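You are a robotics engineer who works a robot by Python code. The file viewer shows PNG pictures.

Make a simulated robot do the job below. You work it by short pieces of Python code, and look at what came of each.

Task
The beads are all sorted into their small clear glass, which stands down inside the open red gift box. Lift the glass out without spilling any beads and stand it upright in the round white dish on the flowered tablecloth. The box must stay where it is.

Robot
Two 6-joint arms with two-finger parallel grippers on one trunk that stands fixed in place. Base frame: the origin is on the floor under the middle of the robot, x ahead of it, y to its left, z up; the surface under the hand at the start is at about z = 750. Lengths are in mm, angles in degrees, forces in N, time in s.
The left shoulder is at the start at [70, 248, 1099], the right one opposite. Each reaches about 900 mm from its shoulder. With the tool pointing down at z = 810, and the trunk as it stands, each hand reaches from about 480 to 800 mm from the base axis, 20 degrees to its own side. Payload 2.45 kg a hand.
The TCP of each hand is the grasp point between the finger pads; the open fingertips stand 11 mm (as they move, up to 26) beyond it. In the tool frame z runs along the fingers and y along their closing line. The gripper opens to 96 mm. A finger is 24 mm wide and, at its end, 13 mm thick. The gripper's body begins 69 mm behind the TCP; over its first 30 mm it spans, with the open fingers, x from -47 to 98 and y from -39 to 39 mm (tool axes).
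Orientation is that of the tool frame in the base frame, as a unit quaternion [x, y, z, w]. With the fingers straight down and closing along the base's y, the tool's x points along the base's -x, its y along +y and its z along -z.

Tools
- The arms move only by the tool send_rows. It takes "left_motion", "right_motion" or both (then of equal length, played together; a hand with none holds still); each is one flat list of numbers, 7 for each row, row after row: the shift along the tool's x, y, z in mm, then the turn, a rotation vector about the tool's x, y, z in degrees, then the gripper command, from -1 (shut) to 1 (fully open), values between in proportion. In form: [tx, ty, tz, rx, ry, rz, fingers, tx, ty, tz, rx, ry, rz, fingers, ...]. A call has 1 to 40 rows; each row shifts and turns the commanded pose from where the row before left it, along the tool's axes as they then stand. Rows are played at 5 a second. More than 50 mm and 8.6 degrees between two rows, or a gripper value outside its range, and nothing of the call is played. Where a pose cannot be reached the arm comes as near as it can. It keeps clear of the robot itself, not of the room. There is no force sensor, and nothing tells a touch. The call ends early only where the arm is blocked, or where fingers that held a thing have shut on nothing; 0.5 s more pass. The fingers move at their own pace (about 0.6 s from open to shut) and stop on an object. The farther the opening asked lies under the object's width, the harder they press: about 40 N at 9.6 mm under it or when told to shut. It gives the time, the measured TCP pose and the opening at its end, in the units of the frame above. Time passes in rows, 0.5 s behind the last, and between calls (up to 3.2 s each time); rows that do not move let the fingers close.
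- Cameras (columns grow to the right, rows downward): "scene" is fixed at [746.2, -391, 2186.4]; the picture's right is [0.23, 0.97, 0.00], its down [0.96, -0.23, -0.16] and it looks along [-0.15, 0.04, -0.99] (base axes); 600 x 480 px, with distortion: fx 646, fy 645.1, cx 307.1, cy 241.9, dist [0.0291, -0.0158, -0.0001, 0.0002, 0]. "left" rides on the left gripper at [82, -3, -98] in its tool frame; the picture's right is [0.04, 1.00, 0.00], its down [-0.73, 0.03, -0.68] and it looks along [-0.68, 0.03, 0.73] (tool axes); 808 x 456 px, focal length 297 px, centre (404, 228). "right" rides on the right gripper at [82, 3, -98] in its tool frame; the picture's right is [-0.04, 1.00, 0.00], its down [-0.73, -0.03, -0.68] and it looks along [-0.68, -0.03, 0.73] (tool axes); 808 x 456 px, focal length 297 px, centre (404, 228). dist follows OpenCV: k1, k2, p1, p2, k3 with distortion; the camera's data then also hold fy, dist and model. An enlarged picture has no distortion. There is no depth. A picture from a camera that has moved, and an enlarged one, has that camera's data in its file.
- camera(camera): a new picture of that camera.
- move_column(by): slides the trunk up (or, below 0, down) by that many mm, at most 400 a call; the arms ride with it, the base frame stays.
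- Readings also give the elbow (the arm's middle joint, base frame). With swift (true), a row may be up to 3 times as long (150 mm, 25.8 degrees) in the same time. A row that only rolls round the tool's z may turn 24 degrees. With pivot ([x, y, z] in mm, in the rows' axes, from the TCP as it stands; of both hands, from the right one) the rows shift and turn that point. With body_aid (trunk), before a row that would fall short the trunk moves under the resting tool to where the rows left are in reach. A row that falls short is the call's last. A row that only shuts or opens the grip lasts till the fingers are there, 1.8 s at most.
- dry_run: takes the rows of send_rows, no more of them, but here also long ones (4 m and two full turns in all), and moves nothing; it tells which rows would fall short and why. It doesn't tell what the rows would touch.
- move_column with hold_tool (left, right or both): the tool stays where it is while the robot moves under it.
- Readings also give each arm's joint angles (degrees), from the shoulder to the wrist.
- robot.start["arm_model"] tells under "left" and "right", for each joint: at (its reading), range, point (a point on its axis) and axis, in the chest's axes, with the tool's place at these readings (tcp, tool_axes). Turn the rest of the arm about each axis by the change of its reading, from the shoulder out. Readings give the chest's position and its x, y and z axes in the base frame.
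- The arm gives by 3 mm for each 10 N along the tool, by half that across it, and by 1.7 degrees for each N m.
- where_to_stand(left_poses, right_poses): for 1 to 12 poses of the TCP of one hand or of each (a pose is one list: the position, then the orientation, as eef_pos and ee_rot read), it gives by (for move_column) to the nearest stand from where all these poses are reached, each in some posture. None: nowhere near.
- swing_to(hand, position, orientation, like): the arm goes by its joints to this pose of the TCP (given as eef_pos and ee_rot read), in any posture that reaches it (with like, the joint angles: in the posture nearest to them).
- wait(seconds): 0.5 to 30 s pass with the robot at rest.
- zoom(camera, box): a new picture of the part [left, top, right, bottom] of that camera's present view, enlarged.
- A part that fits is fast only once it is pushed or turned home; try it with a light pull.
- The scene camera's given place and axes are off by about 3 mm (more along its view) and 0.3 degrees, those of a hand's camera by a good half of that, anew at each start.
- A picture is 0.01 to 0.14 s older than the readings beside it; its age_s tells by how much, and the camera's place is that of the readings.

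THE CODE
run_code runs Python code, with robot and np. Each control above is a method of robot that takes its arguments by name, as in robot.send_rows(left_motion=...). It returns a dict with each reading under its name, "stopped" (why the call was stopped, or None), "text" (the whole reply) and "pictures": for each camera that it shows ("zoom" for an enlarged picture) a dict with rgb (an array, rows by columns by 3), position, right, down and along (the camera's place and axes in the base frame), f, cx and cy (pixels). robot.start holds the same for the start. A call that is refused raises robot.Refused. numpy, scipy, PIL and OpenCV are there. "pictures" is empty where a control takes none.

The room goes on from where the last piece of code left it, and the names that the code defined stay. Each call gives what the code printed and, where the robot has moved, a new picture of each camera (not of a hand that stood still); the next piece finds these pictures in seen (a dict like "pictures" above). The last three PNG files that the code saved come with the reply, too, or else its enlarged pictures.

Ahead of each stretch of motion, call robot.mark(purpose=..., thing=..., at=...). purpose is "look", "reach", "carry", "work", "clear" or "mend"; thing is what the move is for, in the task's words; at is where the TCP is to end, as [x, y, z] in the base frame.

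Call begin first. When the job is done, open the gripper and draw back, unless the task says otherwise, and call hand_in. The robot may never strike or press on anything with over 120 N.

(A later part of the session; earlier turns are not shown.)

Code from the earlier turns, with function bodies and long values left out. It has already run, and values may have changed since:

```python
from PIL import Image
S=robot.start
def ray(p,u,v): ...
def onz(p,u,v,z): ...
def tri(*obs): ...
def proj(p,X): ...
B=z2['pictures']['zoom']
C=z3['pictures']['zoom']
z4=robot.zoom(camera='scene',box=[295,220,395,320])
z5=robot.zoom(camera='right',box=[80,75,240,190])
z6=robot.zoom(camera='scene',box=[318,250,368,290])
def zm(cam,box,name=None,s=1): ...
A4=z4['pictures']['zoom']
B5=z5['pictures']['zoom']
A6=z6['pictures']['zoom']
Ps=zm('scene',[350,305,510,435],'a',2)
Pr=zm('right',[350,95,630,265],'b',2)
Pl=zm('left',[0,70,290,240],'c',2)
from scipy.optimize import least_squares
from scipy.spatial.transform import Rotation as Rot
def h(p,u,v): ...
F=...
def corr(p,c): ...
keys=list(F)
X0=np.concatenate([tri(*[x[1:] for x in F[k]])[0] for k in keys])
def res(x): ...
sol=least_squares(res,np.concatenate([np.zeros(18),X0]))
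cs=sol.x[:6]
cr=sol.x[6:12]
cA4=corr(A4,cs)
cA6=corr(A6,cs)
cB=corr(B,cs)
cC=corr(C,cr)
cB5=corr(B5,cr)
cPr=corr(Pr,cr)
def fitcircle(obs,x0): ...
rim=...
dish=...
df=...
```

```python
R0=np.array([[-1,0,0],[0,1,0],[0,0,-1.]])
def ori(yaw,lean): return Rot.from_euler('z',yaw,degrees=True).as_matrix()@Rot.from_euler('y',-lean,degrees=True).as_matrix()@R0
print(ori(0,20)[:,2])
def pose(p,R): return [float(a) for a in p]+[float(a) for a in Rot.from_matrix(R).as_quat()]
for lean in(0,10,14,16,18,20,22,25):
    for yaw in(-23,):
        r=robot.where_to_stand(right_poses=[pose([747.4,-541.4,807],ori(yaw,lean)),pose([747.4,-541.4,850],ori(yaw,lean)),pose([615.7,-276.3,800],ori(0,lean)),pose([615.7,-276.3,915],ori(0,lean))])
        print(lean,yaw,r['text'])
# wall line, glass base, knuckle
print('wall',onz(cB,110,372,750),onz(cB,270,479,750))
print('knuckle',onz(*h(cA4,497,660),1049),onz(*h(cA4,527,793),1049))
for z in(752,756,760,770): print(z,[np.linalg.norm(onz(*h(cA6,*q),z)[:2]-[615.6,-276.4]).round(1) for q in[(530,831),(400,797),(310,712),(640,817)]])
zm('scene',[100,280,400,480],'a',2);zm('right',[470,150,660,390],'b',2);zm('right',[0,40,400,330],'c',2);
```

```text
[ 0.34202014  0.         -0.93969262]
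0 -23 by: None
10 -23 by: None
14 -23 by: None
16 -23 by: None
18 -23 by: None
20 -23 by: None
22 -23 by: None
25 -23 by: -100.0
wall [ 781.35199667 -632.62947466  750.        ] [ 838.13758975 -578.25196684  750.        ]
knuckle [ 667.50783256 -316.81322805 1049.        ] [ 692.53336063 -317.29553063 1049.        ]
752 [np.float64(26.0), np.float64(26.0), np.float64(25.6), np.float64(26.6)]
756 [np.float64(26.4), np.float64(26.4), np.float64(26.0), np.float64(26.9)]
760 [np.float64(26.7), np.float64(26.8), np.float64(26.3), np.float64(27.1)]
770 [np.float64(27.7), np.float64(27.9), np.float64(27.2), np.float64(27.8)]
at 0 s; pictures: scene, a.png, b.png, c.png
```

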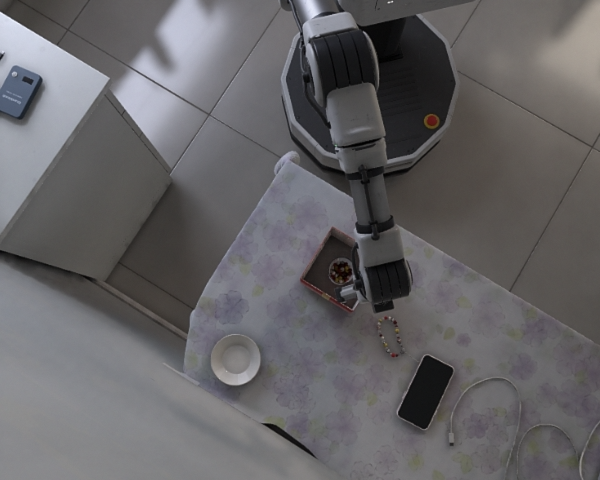

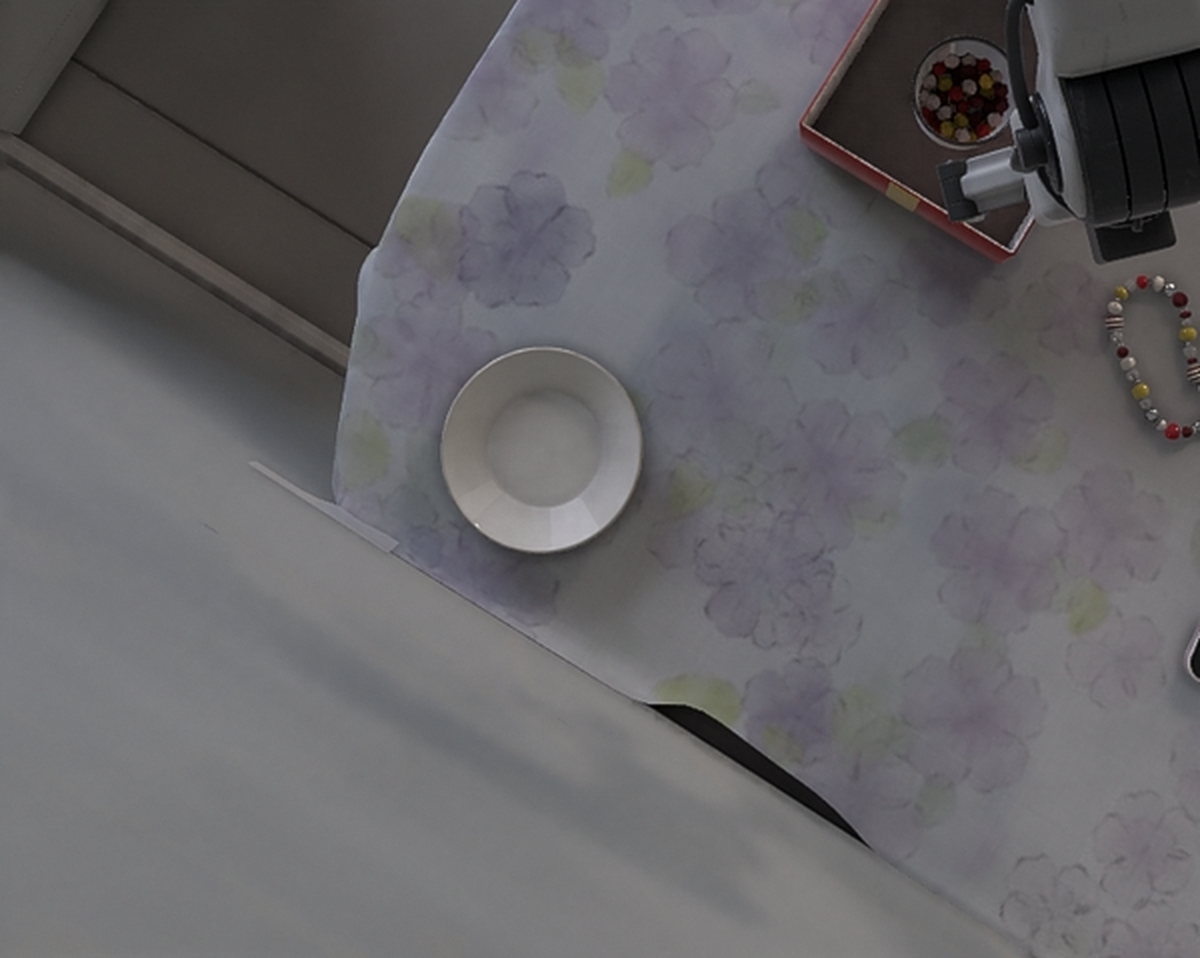

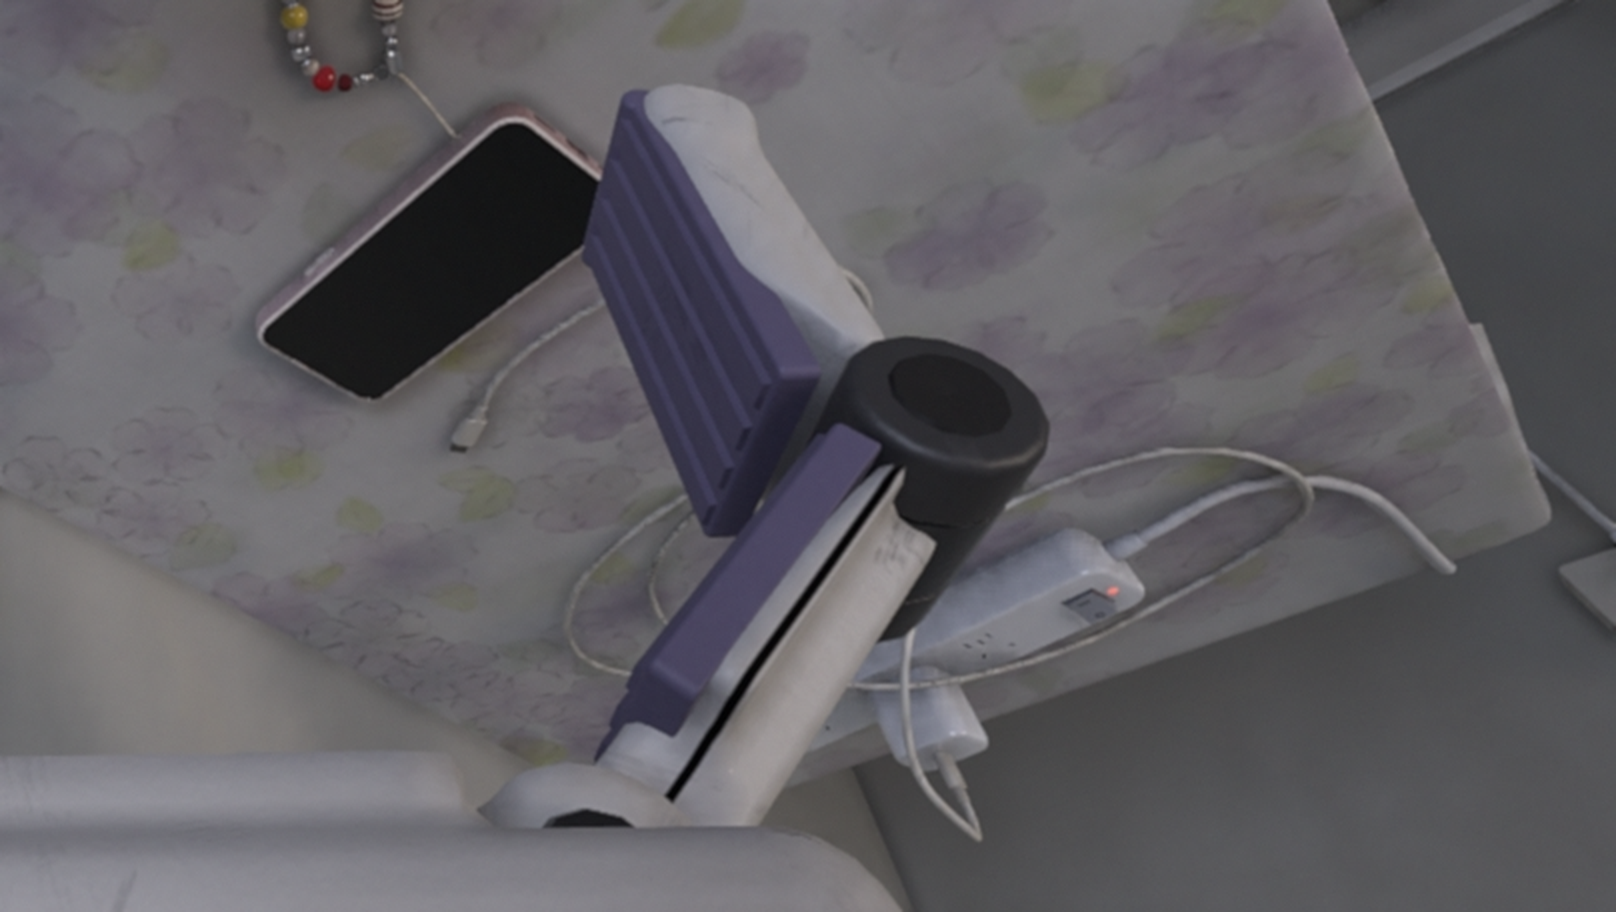

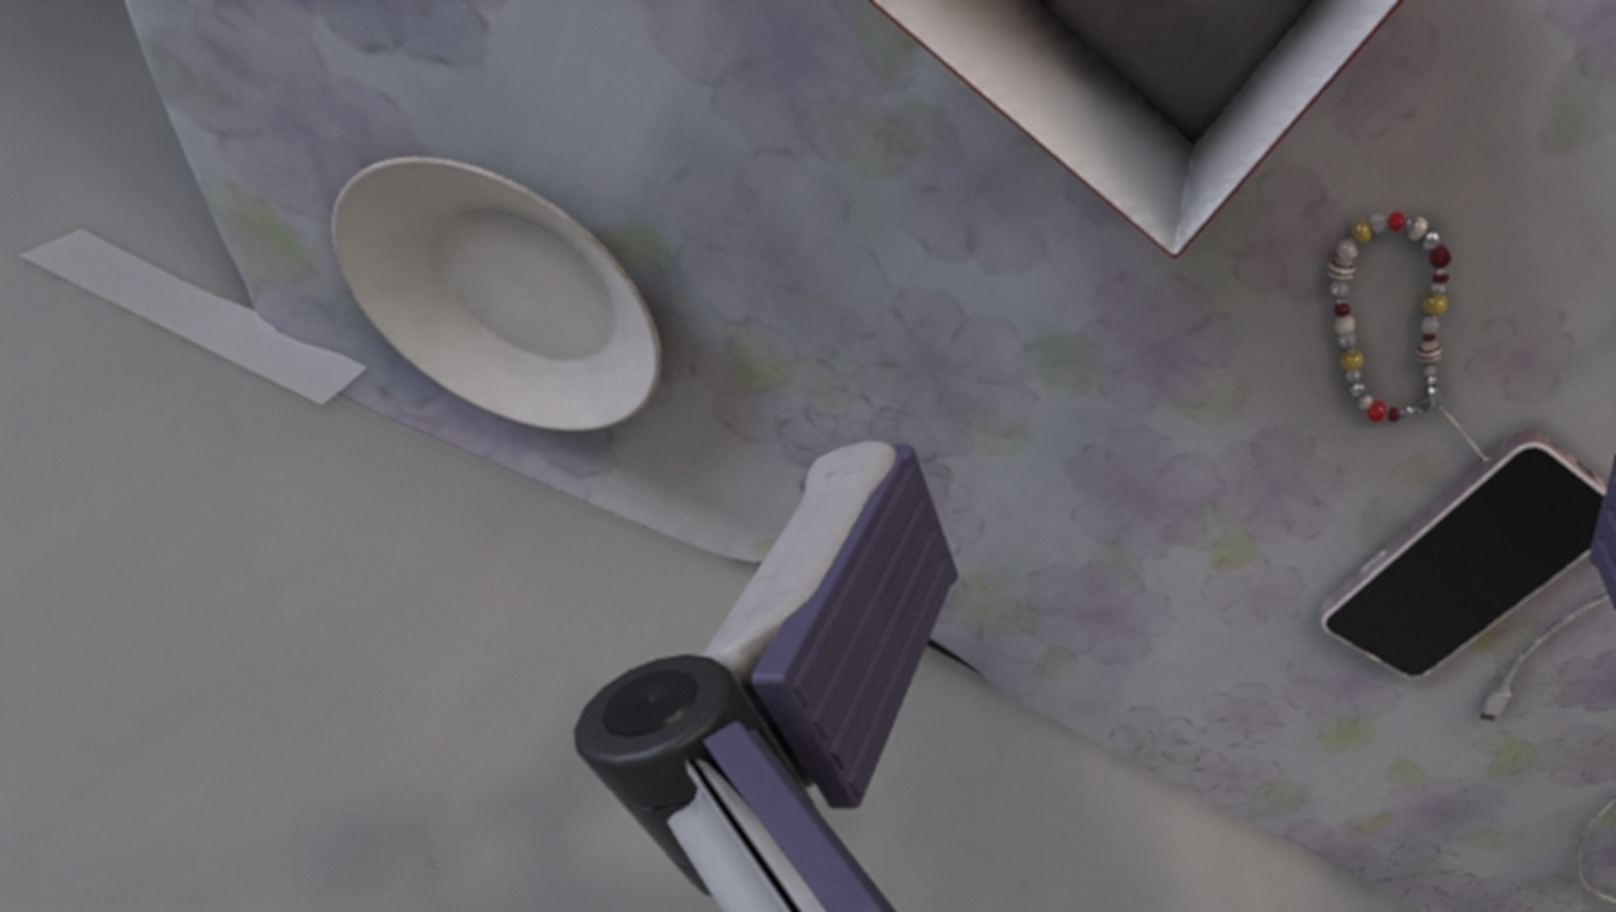

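```python
M=S['arm_model']['right']
chp=np.array(S['chest position']);cha=np.array(S['chest axes'])
def fk(q,dz=0):
    R=np.eye(3);t=np.zeros(3);pts=[]
    for i in range(7):
        a=np.array(M['axis'][i]);p=np.array(M['point'][i]);pts.append(R@p+t)
        if i==2: continue
        Ri=Rot.from_rotvec(a/np.linalg.norm(a)*np.radians(q[i]-M['at'][i])).as_matrix()
        t=t+R@(p-Ri@p);R=R@Ri
    W=lambda x: cha.T@x+chp+[0,0,dz]
    return W(R@np.array(M['tcp'])+t),cha.T@R@np.array(M['tool_axes']).T,[W(p) for p in pts]
print(fk(M['at'])[:2])
idx=[0,1,3,4,5,6];rg=np.array(M['range'])[idx]
def ik(p,R,dz,q0=None):
    q0=np.array(M['at'] if q0 is None else q0)
    def r(x):
        q=np.zeros(7);q[idx]=x;a,b,_=fk(q,dz);return np.r_[a-p,300*Rot.from_matrix(b@R.T).as_rotvec()]
    s=least_squares(r,q0[idx],bounds=(rg[:,0],rg[:,1]));q=np.zeros(7);q[idx]=s.x;return q.round(1),round(float(np.linalg.norm(s.fun)),1)
for lean in(18,20,22,24,26,28):
    for dz in(0,-50,-100):
        print(lean,dz,ik(np.array([747.4,-541.4,807]),ori(-23,lean),dz))
for lean in (18,20,22,23,24,25,26,28):
    print(lean,robot.where_to_stand(right_poses=[pose([747.4,-541.4,807],ori(-23,lean))])['text'])
Pf=zm('right',[470,150,660,390])
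p0=np.array(S['right_eef_pos']);Rt=Rot.from_quat(S['right_ee_rot']).as_matrix()
def toolpt(P,u,v,ax,val,p0=p0,Rt=Rt):
    o,d=ray(*h(P,u,v));o=Rt.T@(o-p0);d=Rt.T@d;return (o+d*(val-o[ax])/d[ax]).round(1)
for q in[(627,93),(583,255),(705,533),(778,378)]: print('pad',toolpt(Pf,*q,1,48))
for q in[(950,393),(1047,425),(920,338),(985,465),(835,385)]: print('knuckle',toolpt(Pf,*q,0,12.7))
for q in[(752,110),(880,335),(935,545),(752,825)]: print('outer',toolpt(Pf,*q,0,10))
```

```text
(array([ 674.79918, -248.4    , 1012.81847]), array([[-1.00004263e+00,  9.95100000e-05,  3.80000000e-03],
       [ 1.00000000e-04,  1.00000000e+00, -1.00000000e-04],
       [-3.80000000e-03, -1.00490000e-04, -1.00004263e+00]]))
18 0 (array([ 95.7,  23.9,   0. ,  29.1,  -2.6, -48.1,   0.3]), 0.0)
18 -50 (array([102.6,  24.3,   0. ,  33.8,  -6.1, -49.8,   1.6]), 0.0)
18 -100 (array([107.8,  24.4,   0. ,  35. ,  -8.5, -53.5,   2.4]), 0.0)
20 0 (array([ 98.2,  24.1,   0. ,  34.8,  -4.2, -42.7,   1. ]), 0.0)
20 -50 (array([104.8,  24.6,   0. ,  38.8,  -7.7, -44.9,   2.6]), 0.0)
20 -100 (array([110. ,  24.7,   0. ,  39.9, -10.1, -48.7,   3.5]), 0.0)
22 0 (array([100.1,  24.4,   0. ,  39.4,  -5.6, -37.9,   1.9]), 0.0)
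22 -50 (array([106.6,  24.9,   0. ,  42.9,  -9.3, -40.4,   3.6]), 0.0)
22 -100 (array([111.8,  25. ,   0. ,  44. , -11.8, -44.3,   4.7]), 0.0)
24 0 (array([101.7,  24.7,   0. ,  43.2,  -7.1, -33.5,   2.9]), 0.0)
24 -50 (array([108.1,  25.2,   0. ,  46.6, -11. , -36.2,   4.9]), 0.0)
24 -100 (array([113.4,  25.3,   0. ,  47.7, -13.6, -40.2,   6. ]), 0.0)
26 0 (array([103. ,  24.9,   0. ,  46.6,  -8.7, -29.4,   4. ]), 0.0)
26 -50 (array([109.3,  25.4,   0. ,  49.8, -12.9, -32.2,   6.3]), 0.0)
26 -100 (array([114.7,  25.6,   0. ,  51. , -15.5, -36.2,   7.6]), 0.0)
28 0 (array([104. ,  25.1,   0. ,  49.6, -10.6, -25.4,   5.5]), 0.0)
28 -50 (array([110.4,  25.7,   0. ,  52.7, -15. , -28.4,   8.1]), 0.0)
28 -100 (array([115.9,  25.9,   0. ,  54. , -17.7, -32.5,   9.4]), 0.0)
18 by: None
20 by: None
22 by: None
23 by: None
24 by: -100.0
25 by: -100.0
26 by: -100.0
28 by: -100.0
pad [10.4 48.   7.2]
pad [-13.4  48.    7.9]
pad [-10.6  48.  -35.2]
pad [ 11.   48.  -35.6]
knuckle [ 12.7  59.1 -39.2]
knuckle [ 12.7  64.6 -42.6]
knuckle [ 12.7  59.6 -33.2]
knuckle [ 12.7  58.3 -46.1]
knuckle [ 12.7  50.9 -38. ]
outer [10.  60.3  3.7]
outer [ 10.   58.8 -30.1]
outer [ 10.   53.5 -51. ]
outer [ 10.   33.9 -70. ]
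at 0 s; pictures: scene, 031_zoom.png
```

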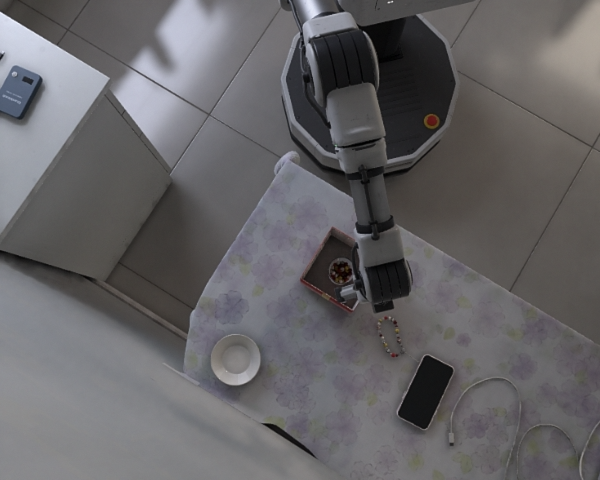

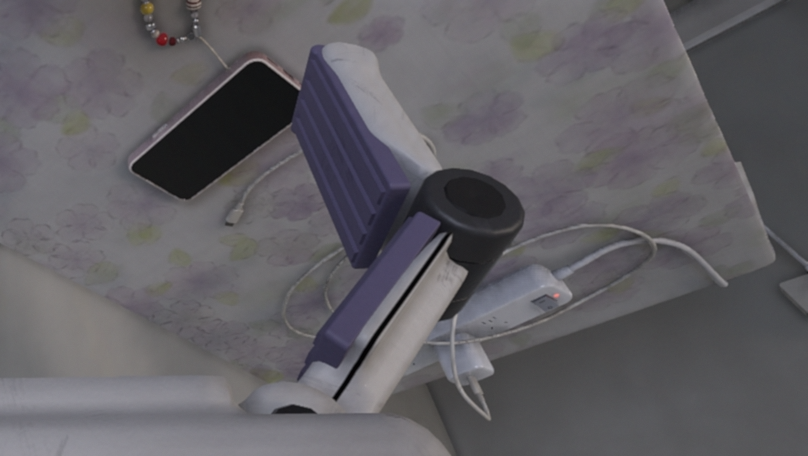

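```python
def rows_from(p,R,way):
    out=[]
    for q,Q,g in way:
        q=np.array(q,float)
        out+=list(R.T@(q-p))+list(np.degrees(Rot.from_matrix(R.T@Q).as_rotvec()))+[g]
        p,R=q,Q
    return [float(a) for a in out]
G=lambda w: w/48-1
for L in(0,14,16,18,20,22):
    way=[([615.7,-276.3,900],ori(0,L),G(74)),([615.7,-276.3,805],ori(0,L),G(74)),([615.7,-276.3,925],ori(0,L),G(74)),([680,-420,920],ori(-12,L),G(74)),([747.4,-541.4,870],ori(-23,L),G(74)),([747.4,-541.4,806],ori(-23,L),G(74)),([752,-543.4,806],ori(-23,L),G(74))]
    print(L,robot.dry_run(right_motion=rows_from(p0,Rt,way))['text'])
```

```text
0 right hand would fall short: row 5, 6, 7 (row 5: the arm is stretched; short by 62.0 mm and 5.0 degrees; no clear posture reaches the last pose from here; with body_aid the robot looks for a place from which the rows are in reach)
14 right hand would fall short: row 6, 7 (row 6: the arm is stretched; short by 22.0 mm and 0.0 degrees; no clear posture reaches the last pose from here; it does with the tool turned by [-12.0, -28.0, 0.0] degrees about the base axes; with body_aid the robot looks for a place from which the rows are in reach)
16 every row is in reach
18 every row is in reach
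20 every row is in reach
22 right hand would fall short: row 2 (row 2: the arm can't take that pose from this posture; short by 20.0 mm and 0.0 degrees; another posture of the arm reaches the last pose; with body_aid the robot looks for a place from which the rows are in reach)
at 0 s; pictures: scene
```

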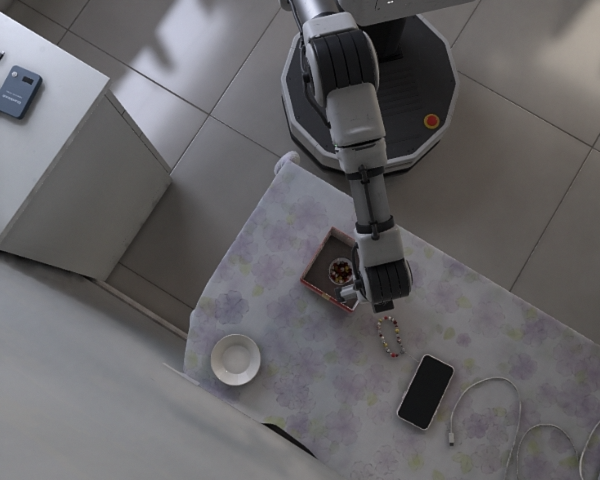

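```python
for L in(17,18,20):
    for dz in(0,-60,-100):
        print(L,dz,[ik(np.array([615.7,-276.3,z]),ori(0,L),dz)[0] for z in(925,850,805)])
def hand_pts(w):
    ky=w/2+11; kz=-75+np.sqrt(53**2-(ky-20)**2); P={}
    th=np.linspace(0,2*np.pi,24)
    P['knuckle']=[(x,s*(ky+7.5*np.cos(t)),kz+7.5*np.sin(t)) for x in(-13.5,13.5) for s in(-1,1) for t in th]
    P['tip']=[(x,s*(w/2+13),z) for x in(-12,12) for s in(-1,1) for z in(kz+50,kz)]
    P['link']=[(x,s*(20+7+(ky-20)*a),-75-5+(kz+75)*a) for x in(-13,13) for s in(-1,1) for a in np.linspace(0,1,20)]
    P['body']=[(x,y,-69) for x in np.linspace(-47,32,20) for y in np.linspace(-39,39,20)]
    P['bbox']=[(x,y,-69) for x in np.linspace(-47,98,60) for y in np.linspace(-39,39,21)]
    return {k:np.array(v) for k,v in P.items()},kz
BC=np.array([615.8,-276.2])
for L,dx,z in((18,0,808),(18,0,812),(18,-2,812),(18,2,808),(17,0,810),(18,0,816)):
    P,kz=hand_pts(74);R=ori(0,L);p=np.array([615.7+dx,-276.3,z]);o={}
    for k,v in P.items():
        W=v@R.T+p;dw=(np.abs(W[:,:2]-BC).sum(1)-90.6)/2**.5
        o[k]=round(float(np.min(np.hypot(np.maximum(np.abs(dw)-1,0),np.maximum(W[:,2]-846,0)))),1)
    _,k2=hand_pts(58)
    print(L,dx,z,o,'rim contact in tool',(R.T@(np.array([615.7,-276.3,812])-p)).round(1),'pad z',round(k2+4),round(k2+49))
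```

```text
17 0 [array([137.7,   4.6,   0. , 101.2,  -7.1, -19.6,   2.7]), array([128.7,   4.6,   0. , 100.7,  -8.9, -11. ,   4.5]), array([122.8,   4.5,   0. ,  99.1, -10.5,  -6.8,   6. ])]
17 -60 [array([144. ,   4.5,   0. ,  99.6,  -5.9, -27.5,   1.6]), array([136. ,   4.6,   0. , 101.3,  -7.4, -17.7,   3. ]), array([130.6,   4.6,   0. , 101. ,  -8.5, -12.6,   4.1])]
17 -100 [array([147.7,   4.4,   0. ,  97.6,  -5.2, -33.2,   1.1]), array([140.4,   4.6,   0. , 100.7,  -6.6, -22.7,   2.2]), array([135.4,   4.6,   0. , 101.3,  -7.5, -17.1,   3.1])]
18 0 [array([137.9,   4.7,   0. , 102. ,  -7.6, -18. ,   3.2]), array([128.8,   4.7,   0. , 101.5, -10.2,  -9.4,   5.7]), array([122.9,   4.5,   0. ,  99.9, -13.2,  -5.1,   8.7])]
18 -60 [array([144.3,   4.6,   0. , 100.5,  -6.2, -25.9,   1.9]), array([136.2,   4.7,   0. , 102.1,  -8. , -16.1,   3.6]), array([130.7,   4.7,   0. , 101.8,  -9.5, -11. ,   5. ])]
18 -100 [array([148. ,   4.4,   0. ,  98.5,  -5.5, -31.6,   1.2]), array([140.7,   4.7,   0. , 101.6,  -7. , -21.2,   2.6]), array([135.6,   4.7,   0. , 102.1,  -8.2, -15.5,   3.7])]
20 0 [array([138.3,   4.8,   0. , 103.6,  -9. , -14.8,   4.4]), array([129.1,   4.8,   0. , 103. , -14.6,  -6.2,  10. ]), array([123.1,   4.6,   0. , 101.4, -31.7,  -2. ,  27.2])]
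20 -60 [array([144.9,   4.7,   0. , 102.1,  -7. , -22.8,   2.5]), array([136.6,   4.8,   0. , 103.7,  -9.7, -12.9,   5.1]), array([131. ,   4.8,   0. , 103.4, -12.8,  -7.8,   8.2])]
20 -100 [array([148.7,   4.6,   0. , 100.2,  -6. , -28.6,   1.7]), array([141.2,   4.8,   0. , 103.2,  -8. , -18. ,   3.5]), array([136. ,   4.8,   0. , 103.7,  -9.9, -12.3,   5.4])]
18 0 808 {'knuckle': 7.8, 'tip': 12.9, 'link': 7.6, 'body': 17.7, 'bbox': 4.3} rim contact in tool [-1.2  0.  -3.8] pad z -22 23
18 0 812 {'knuckle': 7.8, 'tip': 12.9, 'link': 7.6, 'body': 21.7, 'bbox': 7.9} rim contact in tool [0. 0. 0.] pad z -22 23
18 -2 812 {'knuckle': 6.4, 'tip': 11.5, 'link': 6.2, 'body': 21.7, 'bbox': 8.5} rim contact in tool [-1.9  0.   0.6] pad z -22 23
18 2 808 {'knuckle': 9.2, 'tip': 13.9, 'link': 9.1, 'body': 17.7, 'bbox': 3.7} rim contact in tool [ 0.7  0.  -4.4] pad z -22 23
17 0 810 {'knuckle': 8.1, 'tip': 13.3, 'link': 8.0, 'body': 20.6, 'bbox': 7.5} rim contact in tool [-0.6  0.  -1.9] pad z -22 23
18 0 816 {'knuckle': 7.8, 'tip': 12.9, 'link': 7.6, 'body': 25.7, 'bbox': 11.6} rim contact in tool [1.2 0.  3.8] pad z -22 23
at 0 s; pictures: none, as the robot has not moved
```

```python
from scipy.spatial.transform import Slerp
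L=18
def ease(n):
    t=np.arange(1,n+1)/n; return t*t*(3-2*t)
def bez(P,s):
    P=[np.array(a,float) for a in P]
    while len(P)>1: P=[a*(1-s)+b*s for a,b in zip(P,P[1:])]
    return P[0]
def slerp(Ra,Rb,s): return Ra@Rot.from_rotvec(s*Rot.from_matrix(Ra.T@Rb).as_rotvec()).as_matrix()
def state(r): return np.array(r['right_eef_pos']),Rot.from_quat(r['right_ee_rot']).as_matrix()
RG=ori(-1,L);pre=np.array([616.5,-276.3,880])
way=[(bez([p0,[622,-274,955],pre],s),slerp(Rt,RG,s),G(96-22*s)) for s in ease(10)]
rows=rows_from(p0,Rt,way)
print(robot.dry_run(right_motion=rows)['text'])
robot.mark(purpose='reach',thing='small clear glass of beads',at=[616.5,-276.3,808])
r=robot.send_rows(right_motion=rows);print(r['text'])
p1,R1=state(r);print(p1-pre,np.degrees(Rot.from_matrix(R1@RG.T).as_rotvec()))
H1=zm('right',[204,0,604,300],'a',2)
```

```text
every row is in reach
clock: 3.4
left_eef_pos: [680.0, 247.9, 1044.5]
left_ee_rot: [-0.001, 1.0, 0.0, 0.0]
left_grip_width: 96.1
left_joint angles: [132.0, 0.0, 0.0, 61.1, 0.0, -70.6, 0.1]
left_elbow: [368.9, 247.7, 1328.8]
right_eef_pos: [615.0, -276.3, 879.5]
right_ee_rot: [0.009, 0.987, 0.0, 0.158]
right_grip_width: 72.9
right_joint angles: [133.3, 4.6, 0.0, 103.4, -11.3, -11.6, 8.0]
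right_elbow: [364.2, -280.6, 1333.6]
right joints allow a turn about the tool's z of: [160.0, -180.0]
trunk travel left (down, up): [-583.0, 257.0]
chest position: [5.2, -0.3, 1097.9]
chest axes: [[1.0, 0.0, -0.0046], [0.0, 1.0, 0.0002], [0.0046, -0.0002, 1.0]]
[-1.5  0.  -0.5] [ 0.15973748 -0.19100356 -0.01904308]
at 3 s; pictures: scene, right, a.png
```

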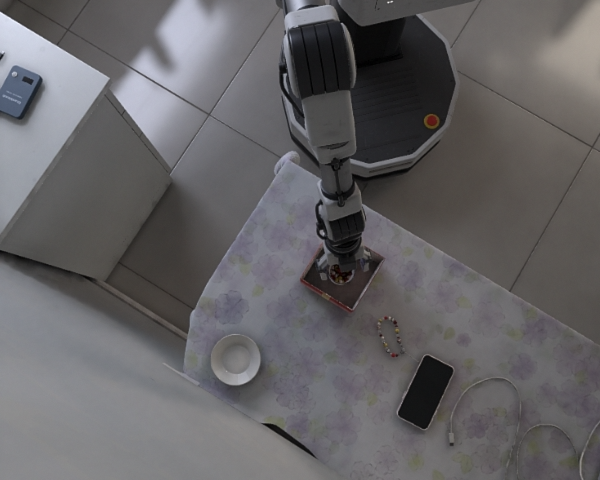

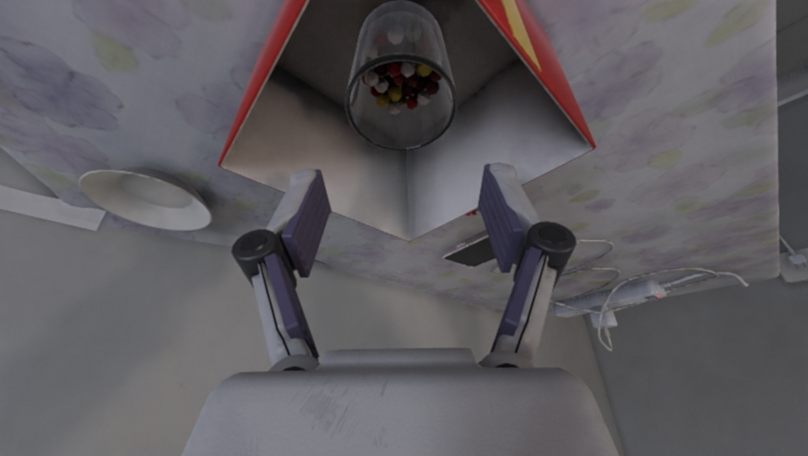

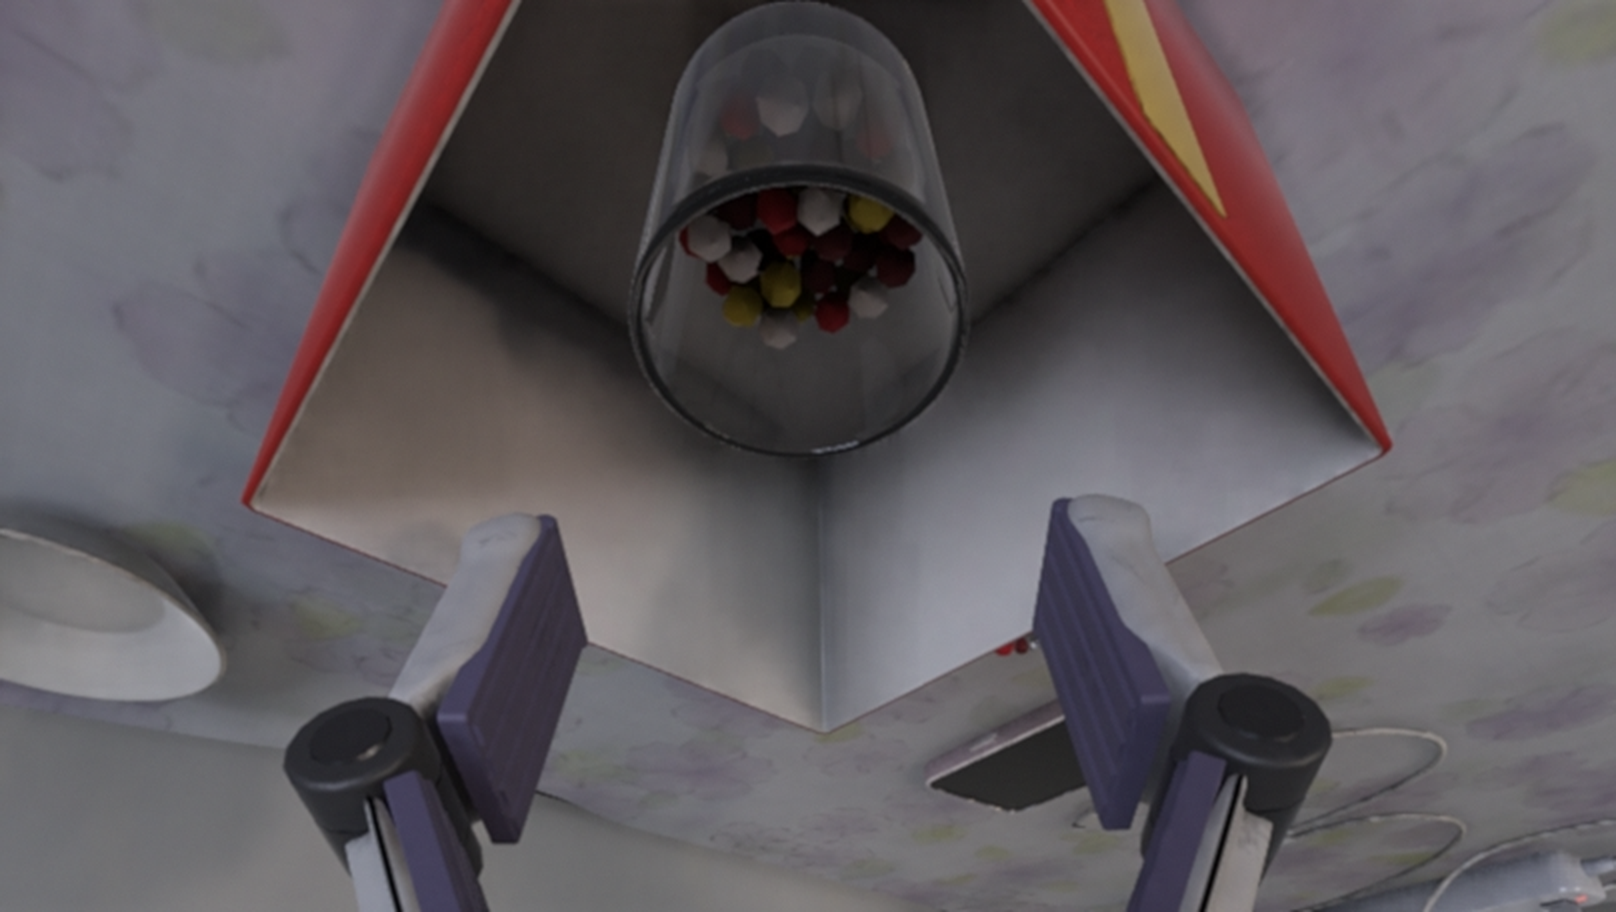

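```python
def hcorr(P,R):
    D=R@Rt.T; return corr(P,np.r_[D@cr[:3],D@cr[3:]])
cH1=hcorr(H1,R1)
rimH=[(628,315),(970,305),(800,165),(800,457),(680,420),(920,412),(680,203),(915,198)]
for P in(H1,cH1):
    print(fitcircle(rim+[h(P,*q) for q in rimH],[615,-280,810,29]))
    print([onz(*h(P,*q),846).round(1) for q in[(243,503),(1391,450),(826,733)]])
    print('base r',[[np.linalg.norm(onz(*h(P,*q),z)[:2]-[615.6,-276.4]).round(1) for q in[(795,1),(720,28),(870,28),(690,65)]] for z in(752,755)])
    print('pads',[toolpt(P,*q,1,y,p1,R1) for q,y in[((553,518),-36.45),((588,643),-36.45),((517,842),-36.45),((468,722),-36.45),((1053,500),36.45),((1032,632),36.45),((1103,828),36.45),((1142,700),36.45)]])
    print('knuckles',toolpt(P,350,735,0,12.7,p1,R1),toolpt(P,1262,712,0,12.7,p1,R1))
print(tri(h(cH1,826,733),h(cPr,183,144),h(cA4,680,874)),tri(h(cH1,243,503),h(cA4,169,556)))
A7=zm('scene',[290,220,400,320],'b',2)
```

```text
(array([ 615.6, -276.6,  814.4,   29.8]), array([-0.3, -0.1, -0.1, -0.2, -0.1,  0.5,  0.1, -0.1,  0.2, -0.1, -0.6,
       -0.6, -0.6, -0.3,  0.4,  0.2,  0.2,  0.2, -0.4, -0. ,  0.4,  1.1,
       -0.5,  0.5,  0.4]))
[array([ 616.6, -369.1,  846. ]), array([ 617.9, -184.4,  846. ]), array([ 709.4, -276.9,  846. ])]
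base r [[np.float64(23.7), np.float64(24.5), np.float64(23.6), np.float64(25.0)], [np.float64(25.0), np.float64(25.4), np.float64(24.6), np.float64(25.6)]]
pads [array([ 12.6, -36.4,  15.6]), array([-11.3, -36.4,  16.2]), array([ -7.1, -36.4, -27.7]), array([ 13.6, -36.4, -27.4]), array([10.5, 36.4, 19.3]), array([-14.2,  36.4,  19.1]), array([ -8.9,  36.4, -26.3]), array([ 13.5,  36.4, -26.9])]
knuckles [ 12.7 -49.7 -28. ] [ 12.7  48.8 -28.4]
(array([ 615.4, -276.7,  812.4,   30. ]), array([-0.6, -0.1,  0. , -0.4, -0.5,  0.1, -0.1, -0.2,  0.1, -0.2, -0.4,
       -0.3, -0.4, -0.1,  0.6,  0.3,  0.1,  0.4, -0.6,  0.1,  0.3,  1.2,
       -0.7,  0.7,  0.4]))
[array([ 614.6, -368.4,  846. ]), array([ 615.8, -185.5,  846. ]), array([ 706.1, -277. ,  846. ])]
base r [[np.float64(25.2), np.float64(25.8), np.float64(24.6), np.float64(26.1)], [np.float64(26.5), np.float64(26.8), np.float64(25.7), np.float64(26.6)]]
pads [array([ 14.3, -36.4,  15.5]), array([ -9.5, -36.4,  16.1]), array([ -5.4, -36.4, -27.5]), array([ 15.1, -36.4, -27.2]), array([11.1, 36.4, 20.8]), array([-13.8,  36.4,  20.7]), array([ -8.5,  36.4, -25.1]), array([ 14.1,  36.4, -25.7])]
knuckles [ 12.7 -50.8 -26.3] [ 12.7  49.3 -26.7]
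(array([ 707.7, -276.7,  845.4]), [0.4, 0.3, 0.5]) (array([ 614.6, -368. ,  846.1]), [0.3, 0.3])
at 3 s; pictures: b.png
```

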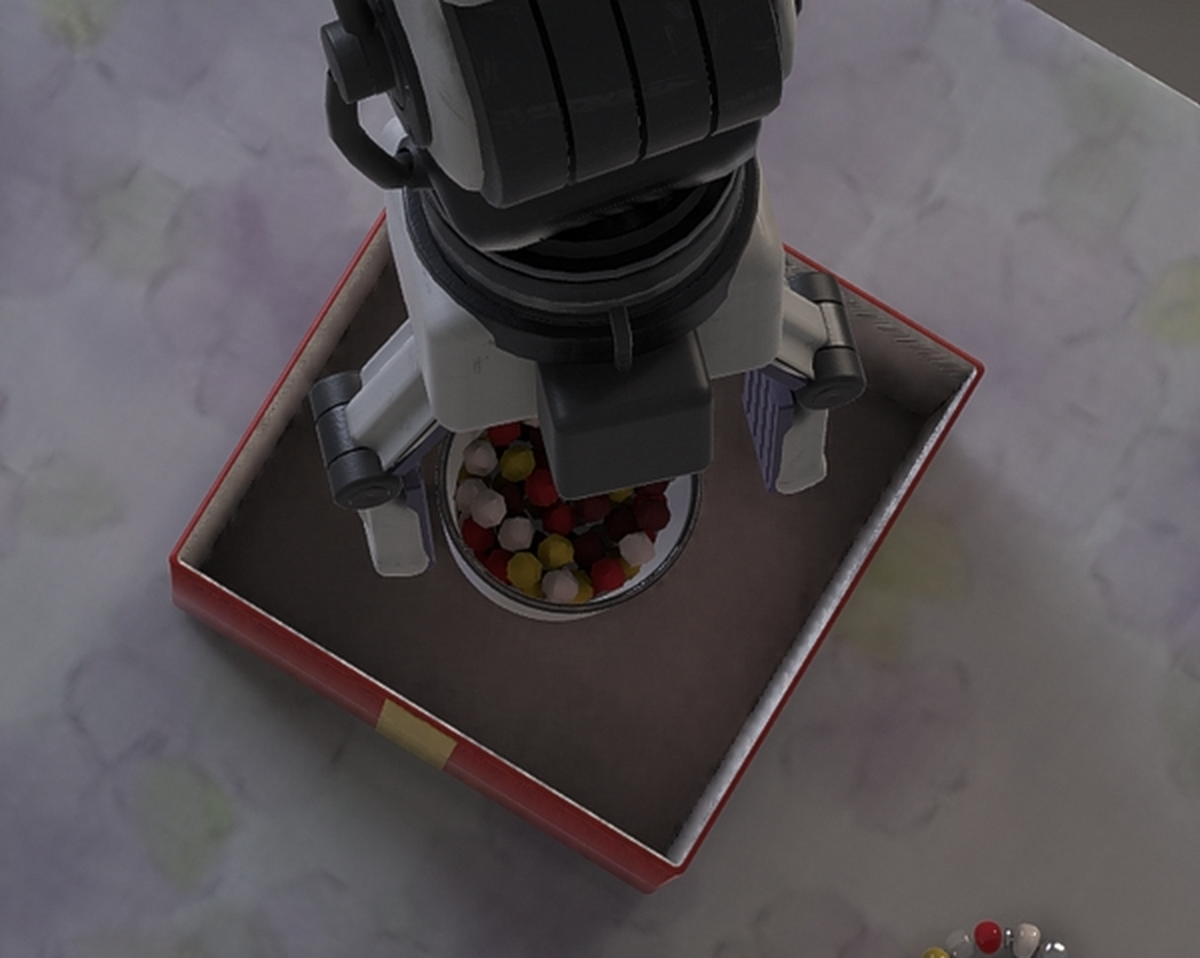

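```python
gp=np.array([616.2,-276.5,807])
way=[(p1+(gp-p1)*s,R1,G(74)) for s in ease(8)]
rows=rows_from(p1,R1,way)
t=robot.dry_run(right_motion=rows)['text'];print(t)
if t.startswith('every'):
    r=robot.send_rows(right_motion=rows);print(r['text'])
    p2,R2=state(r);print(p2-gp,np.degrees(Rot.from_matrix(R2@RG.T).as_rotvec()))
    H2=zm('right',[204,60,604,360],'a',2);A8=zm('scene',[290,220,400,320],'b',2)
```

```text
every row is in reach
clock: 5.3
left_eef_pos: [680.1, 247.9, 1044.5]
left_ee_rot: [-0.001, 1.0, 0.0, 0.0]
left_grip_width: 96.1
left_joint angles: [132.0, 0.0, 0.0, 61.2, 0.0, -70.5, 0.1]
left_elbow: [368.9, 247.7, 1328.8]
right_eef_pos: [618.7, -275.8, 807.6]
right_ee_rot: [0.009, 0.988, 0.0, 0.157]
right_grip_width: 72.9
right_joint angles: [123.7, 4.3, 0.0, 100.6, -17.4, -4.8, 14.2]
right_elbow: [397.4, -275.5, 1284.5]
right joints allow a turn about the tool's z of: [160.0, -190.0]
trunk travel left (down, up): [-583.0, 257.0]
chest position: [5.4, -0.3, 1097.9]
chest axes: [[1.0, 0.0, -0.0048], [0.0, 1.0, 0.0002], [0.0048, -0.0002, 1.0]]
[2.5 0.7 0.6] [ 0.1607485 -0.0598004 -0.0181964]
at 5 s; pictures: scene, right, a.png, b.png
```

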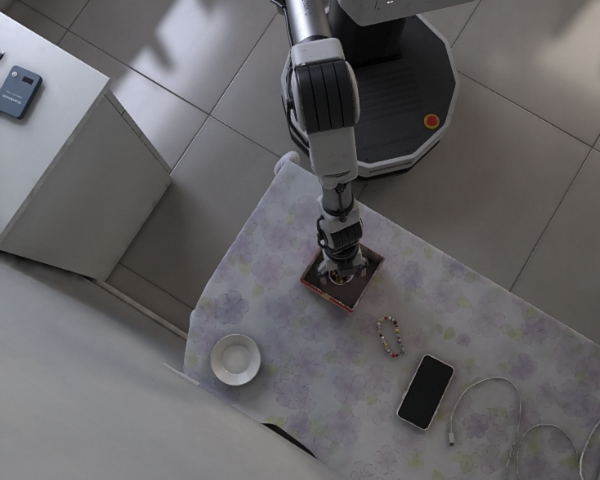

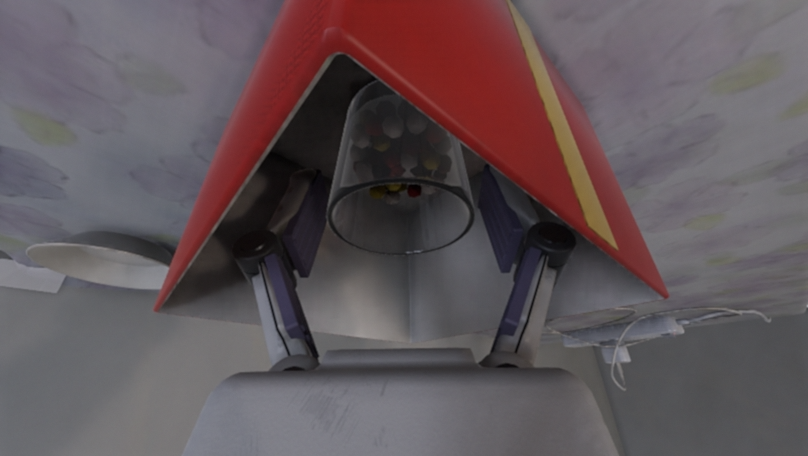

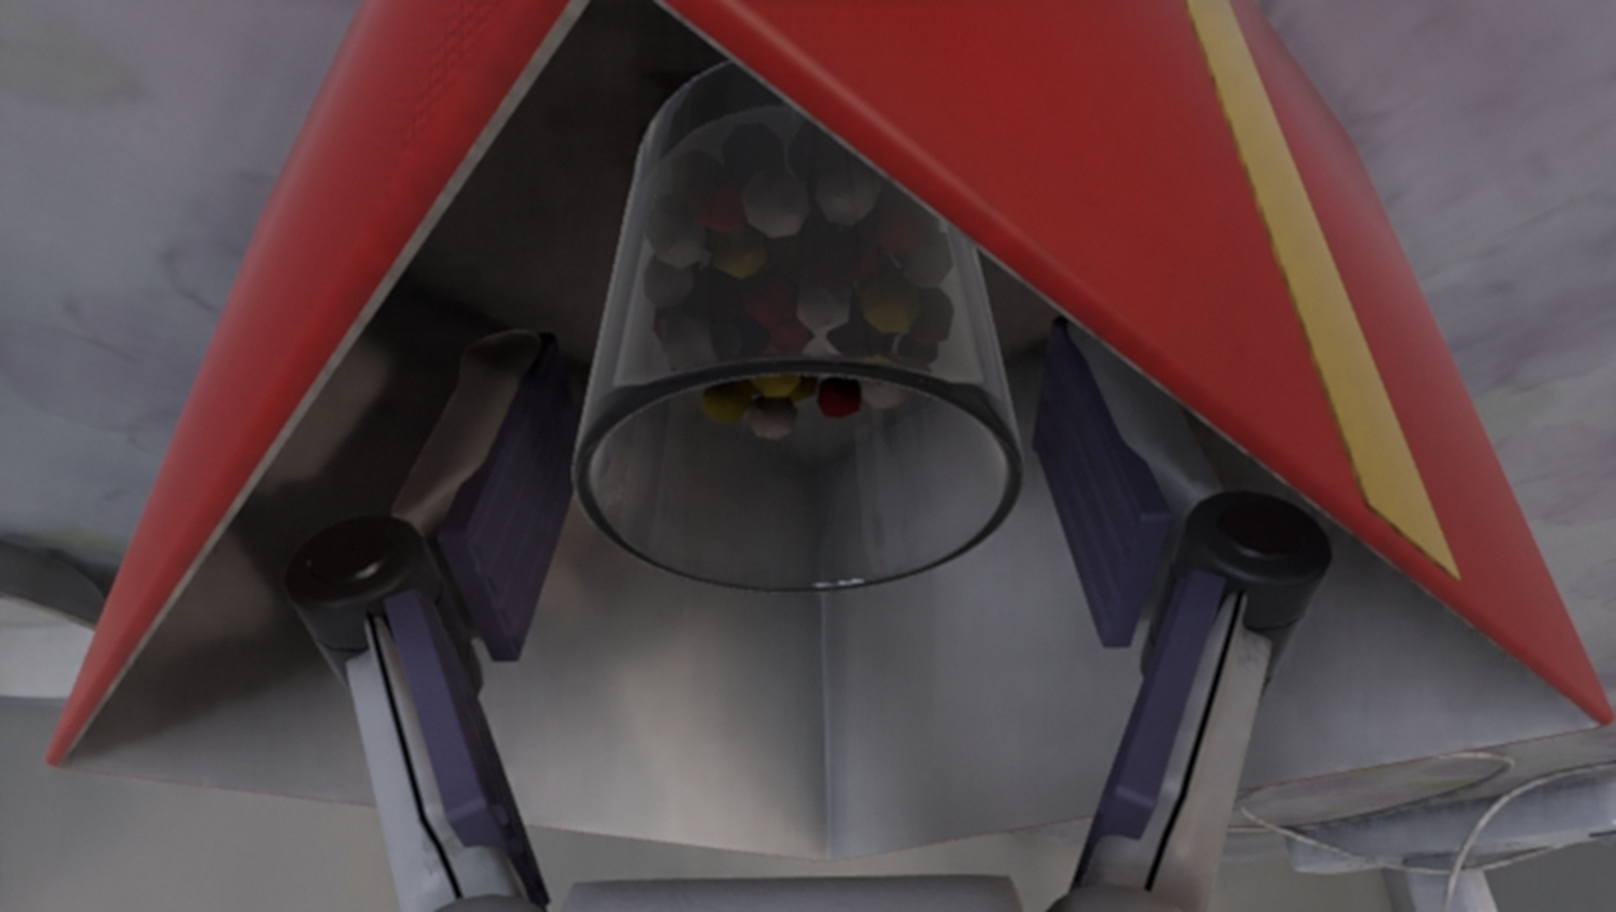

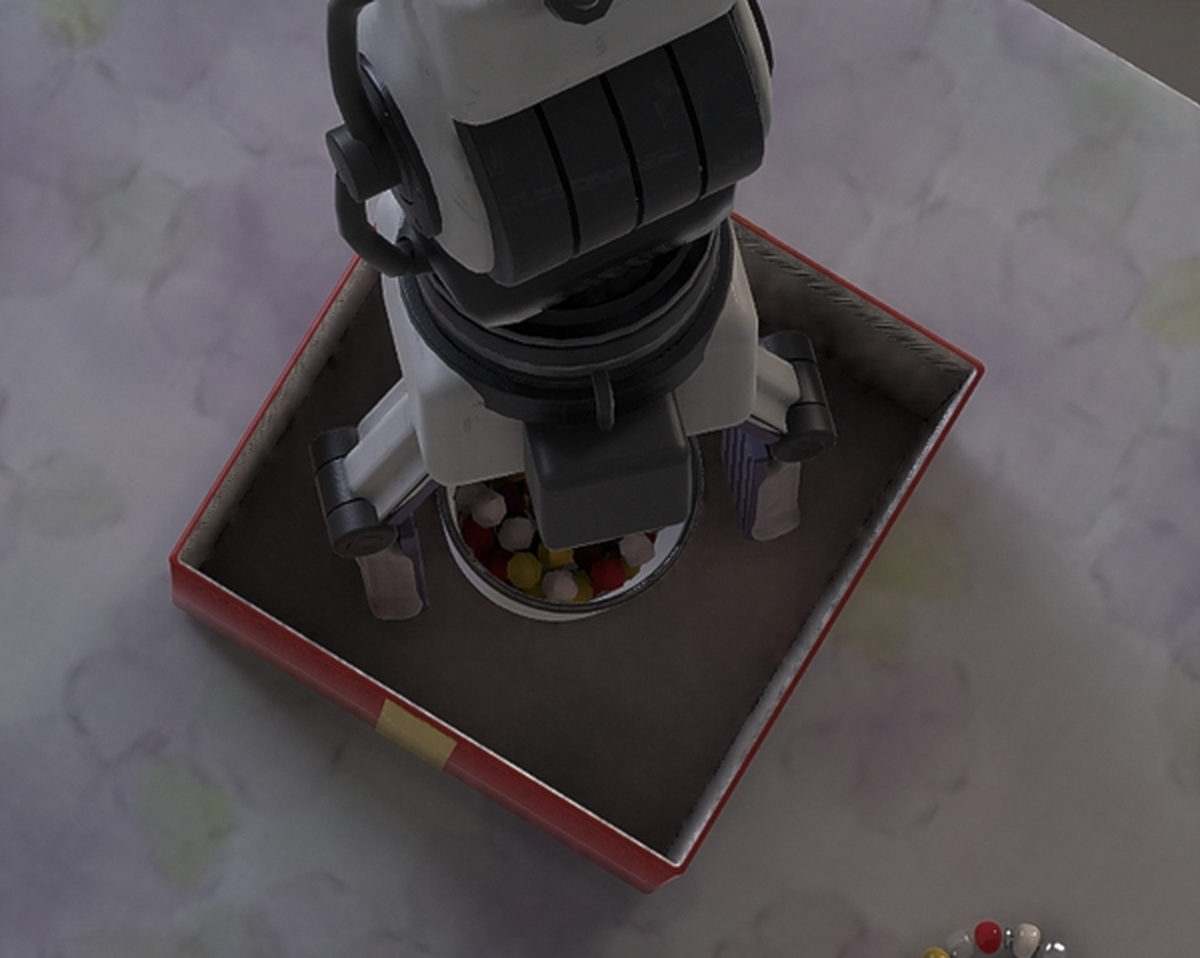

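```python
q=p2+[-1.5,-0.6,-0.5]
way=[(q,R2,G(65)),(q,R2,G(59)),(q,R2,G(53))]
r=robot.send_rows(right_motion=rows_from(p2,R2,way));print(r['text'])
p3,R3=state(r)
H3=zm('right',[204,60,604,360],'a',2)
```

```text
clock: 6.8
left_eef_pos: [680.1, 247.9, 1044.6]
left_ee_rot: [-0.001, 1.0, 0.0, 0.0]
left_grip_width: 96.1
left_joint angles: [132.0, 0.0, 0.0, 61.2, 0.0, -70.6, 0.1]
left_elbow: [368.9, 247.7, 1328.8]
right_eef_pos: [616.9, -276.0, 807.9]
right_ee_rot: [0.009, 0.988, 0.001, 0.157]
right_grip_width: 58.2
right_joint angles: [123.9, 4.6, 0.0, 101.0, -17.4, -4.7, 14.0]
right_elbow: [399.2, -278.4, 1282.1]
right joints allow a turn about the tool's z of: [160.0, -190.0]
trunk travel left (down, up): [-583.0, 257.0]
chest position: [5.4, -0.2, 1097.9]
chest axes: [[1.0, 0.0, -0.0047], [0.0, 1.0, 0.0001], [0.0047, -0.0001, 1.0]]
at 7 s; pictures: scene, right, a.png
```

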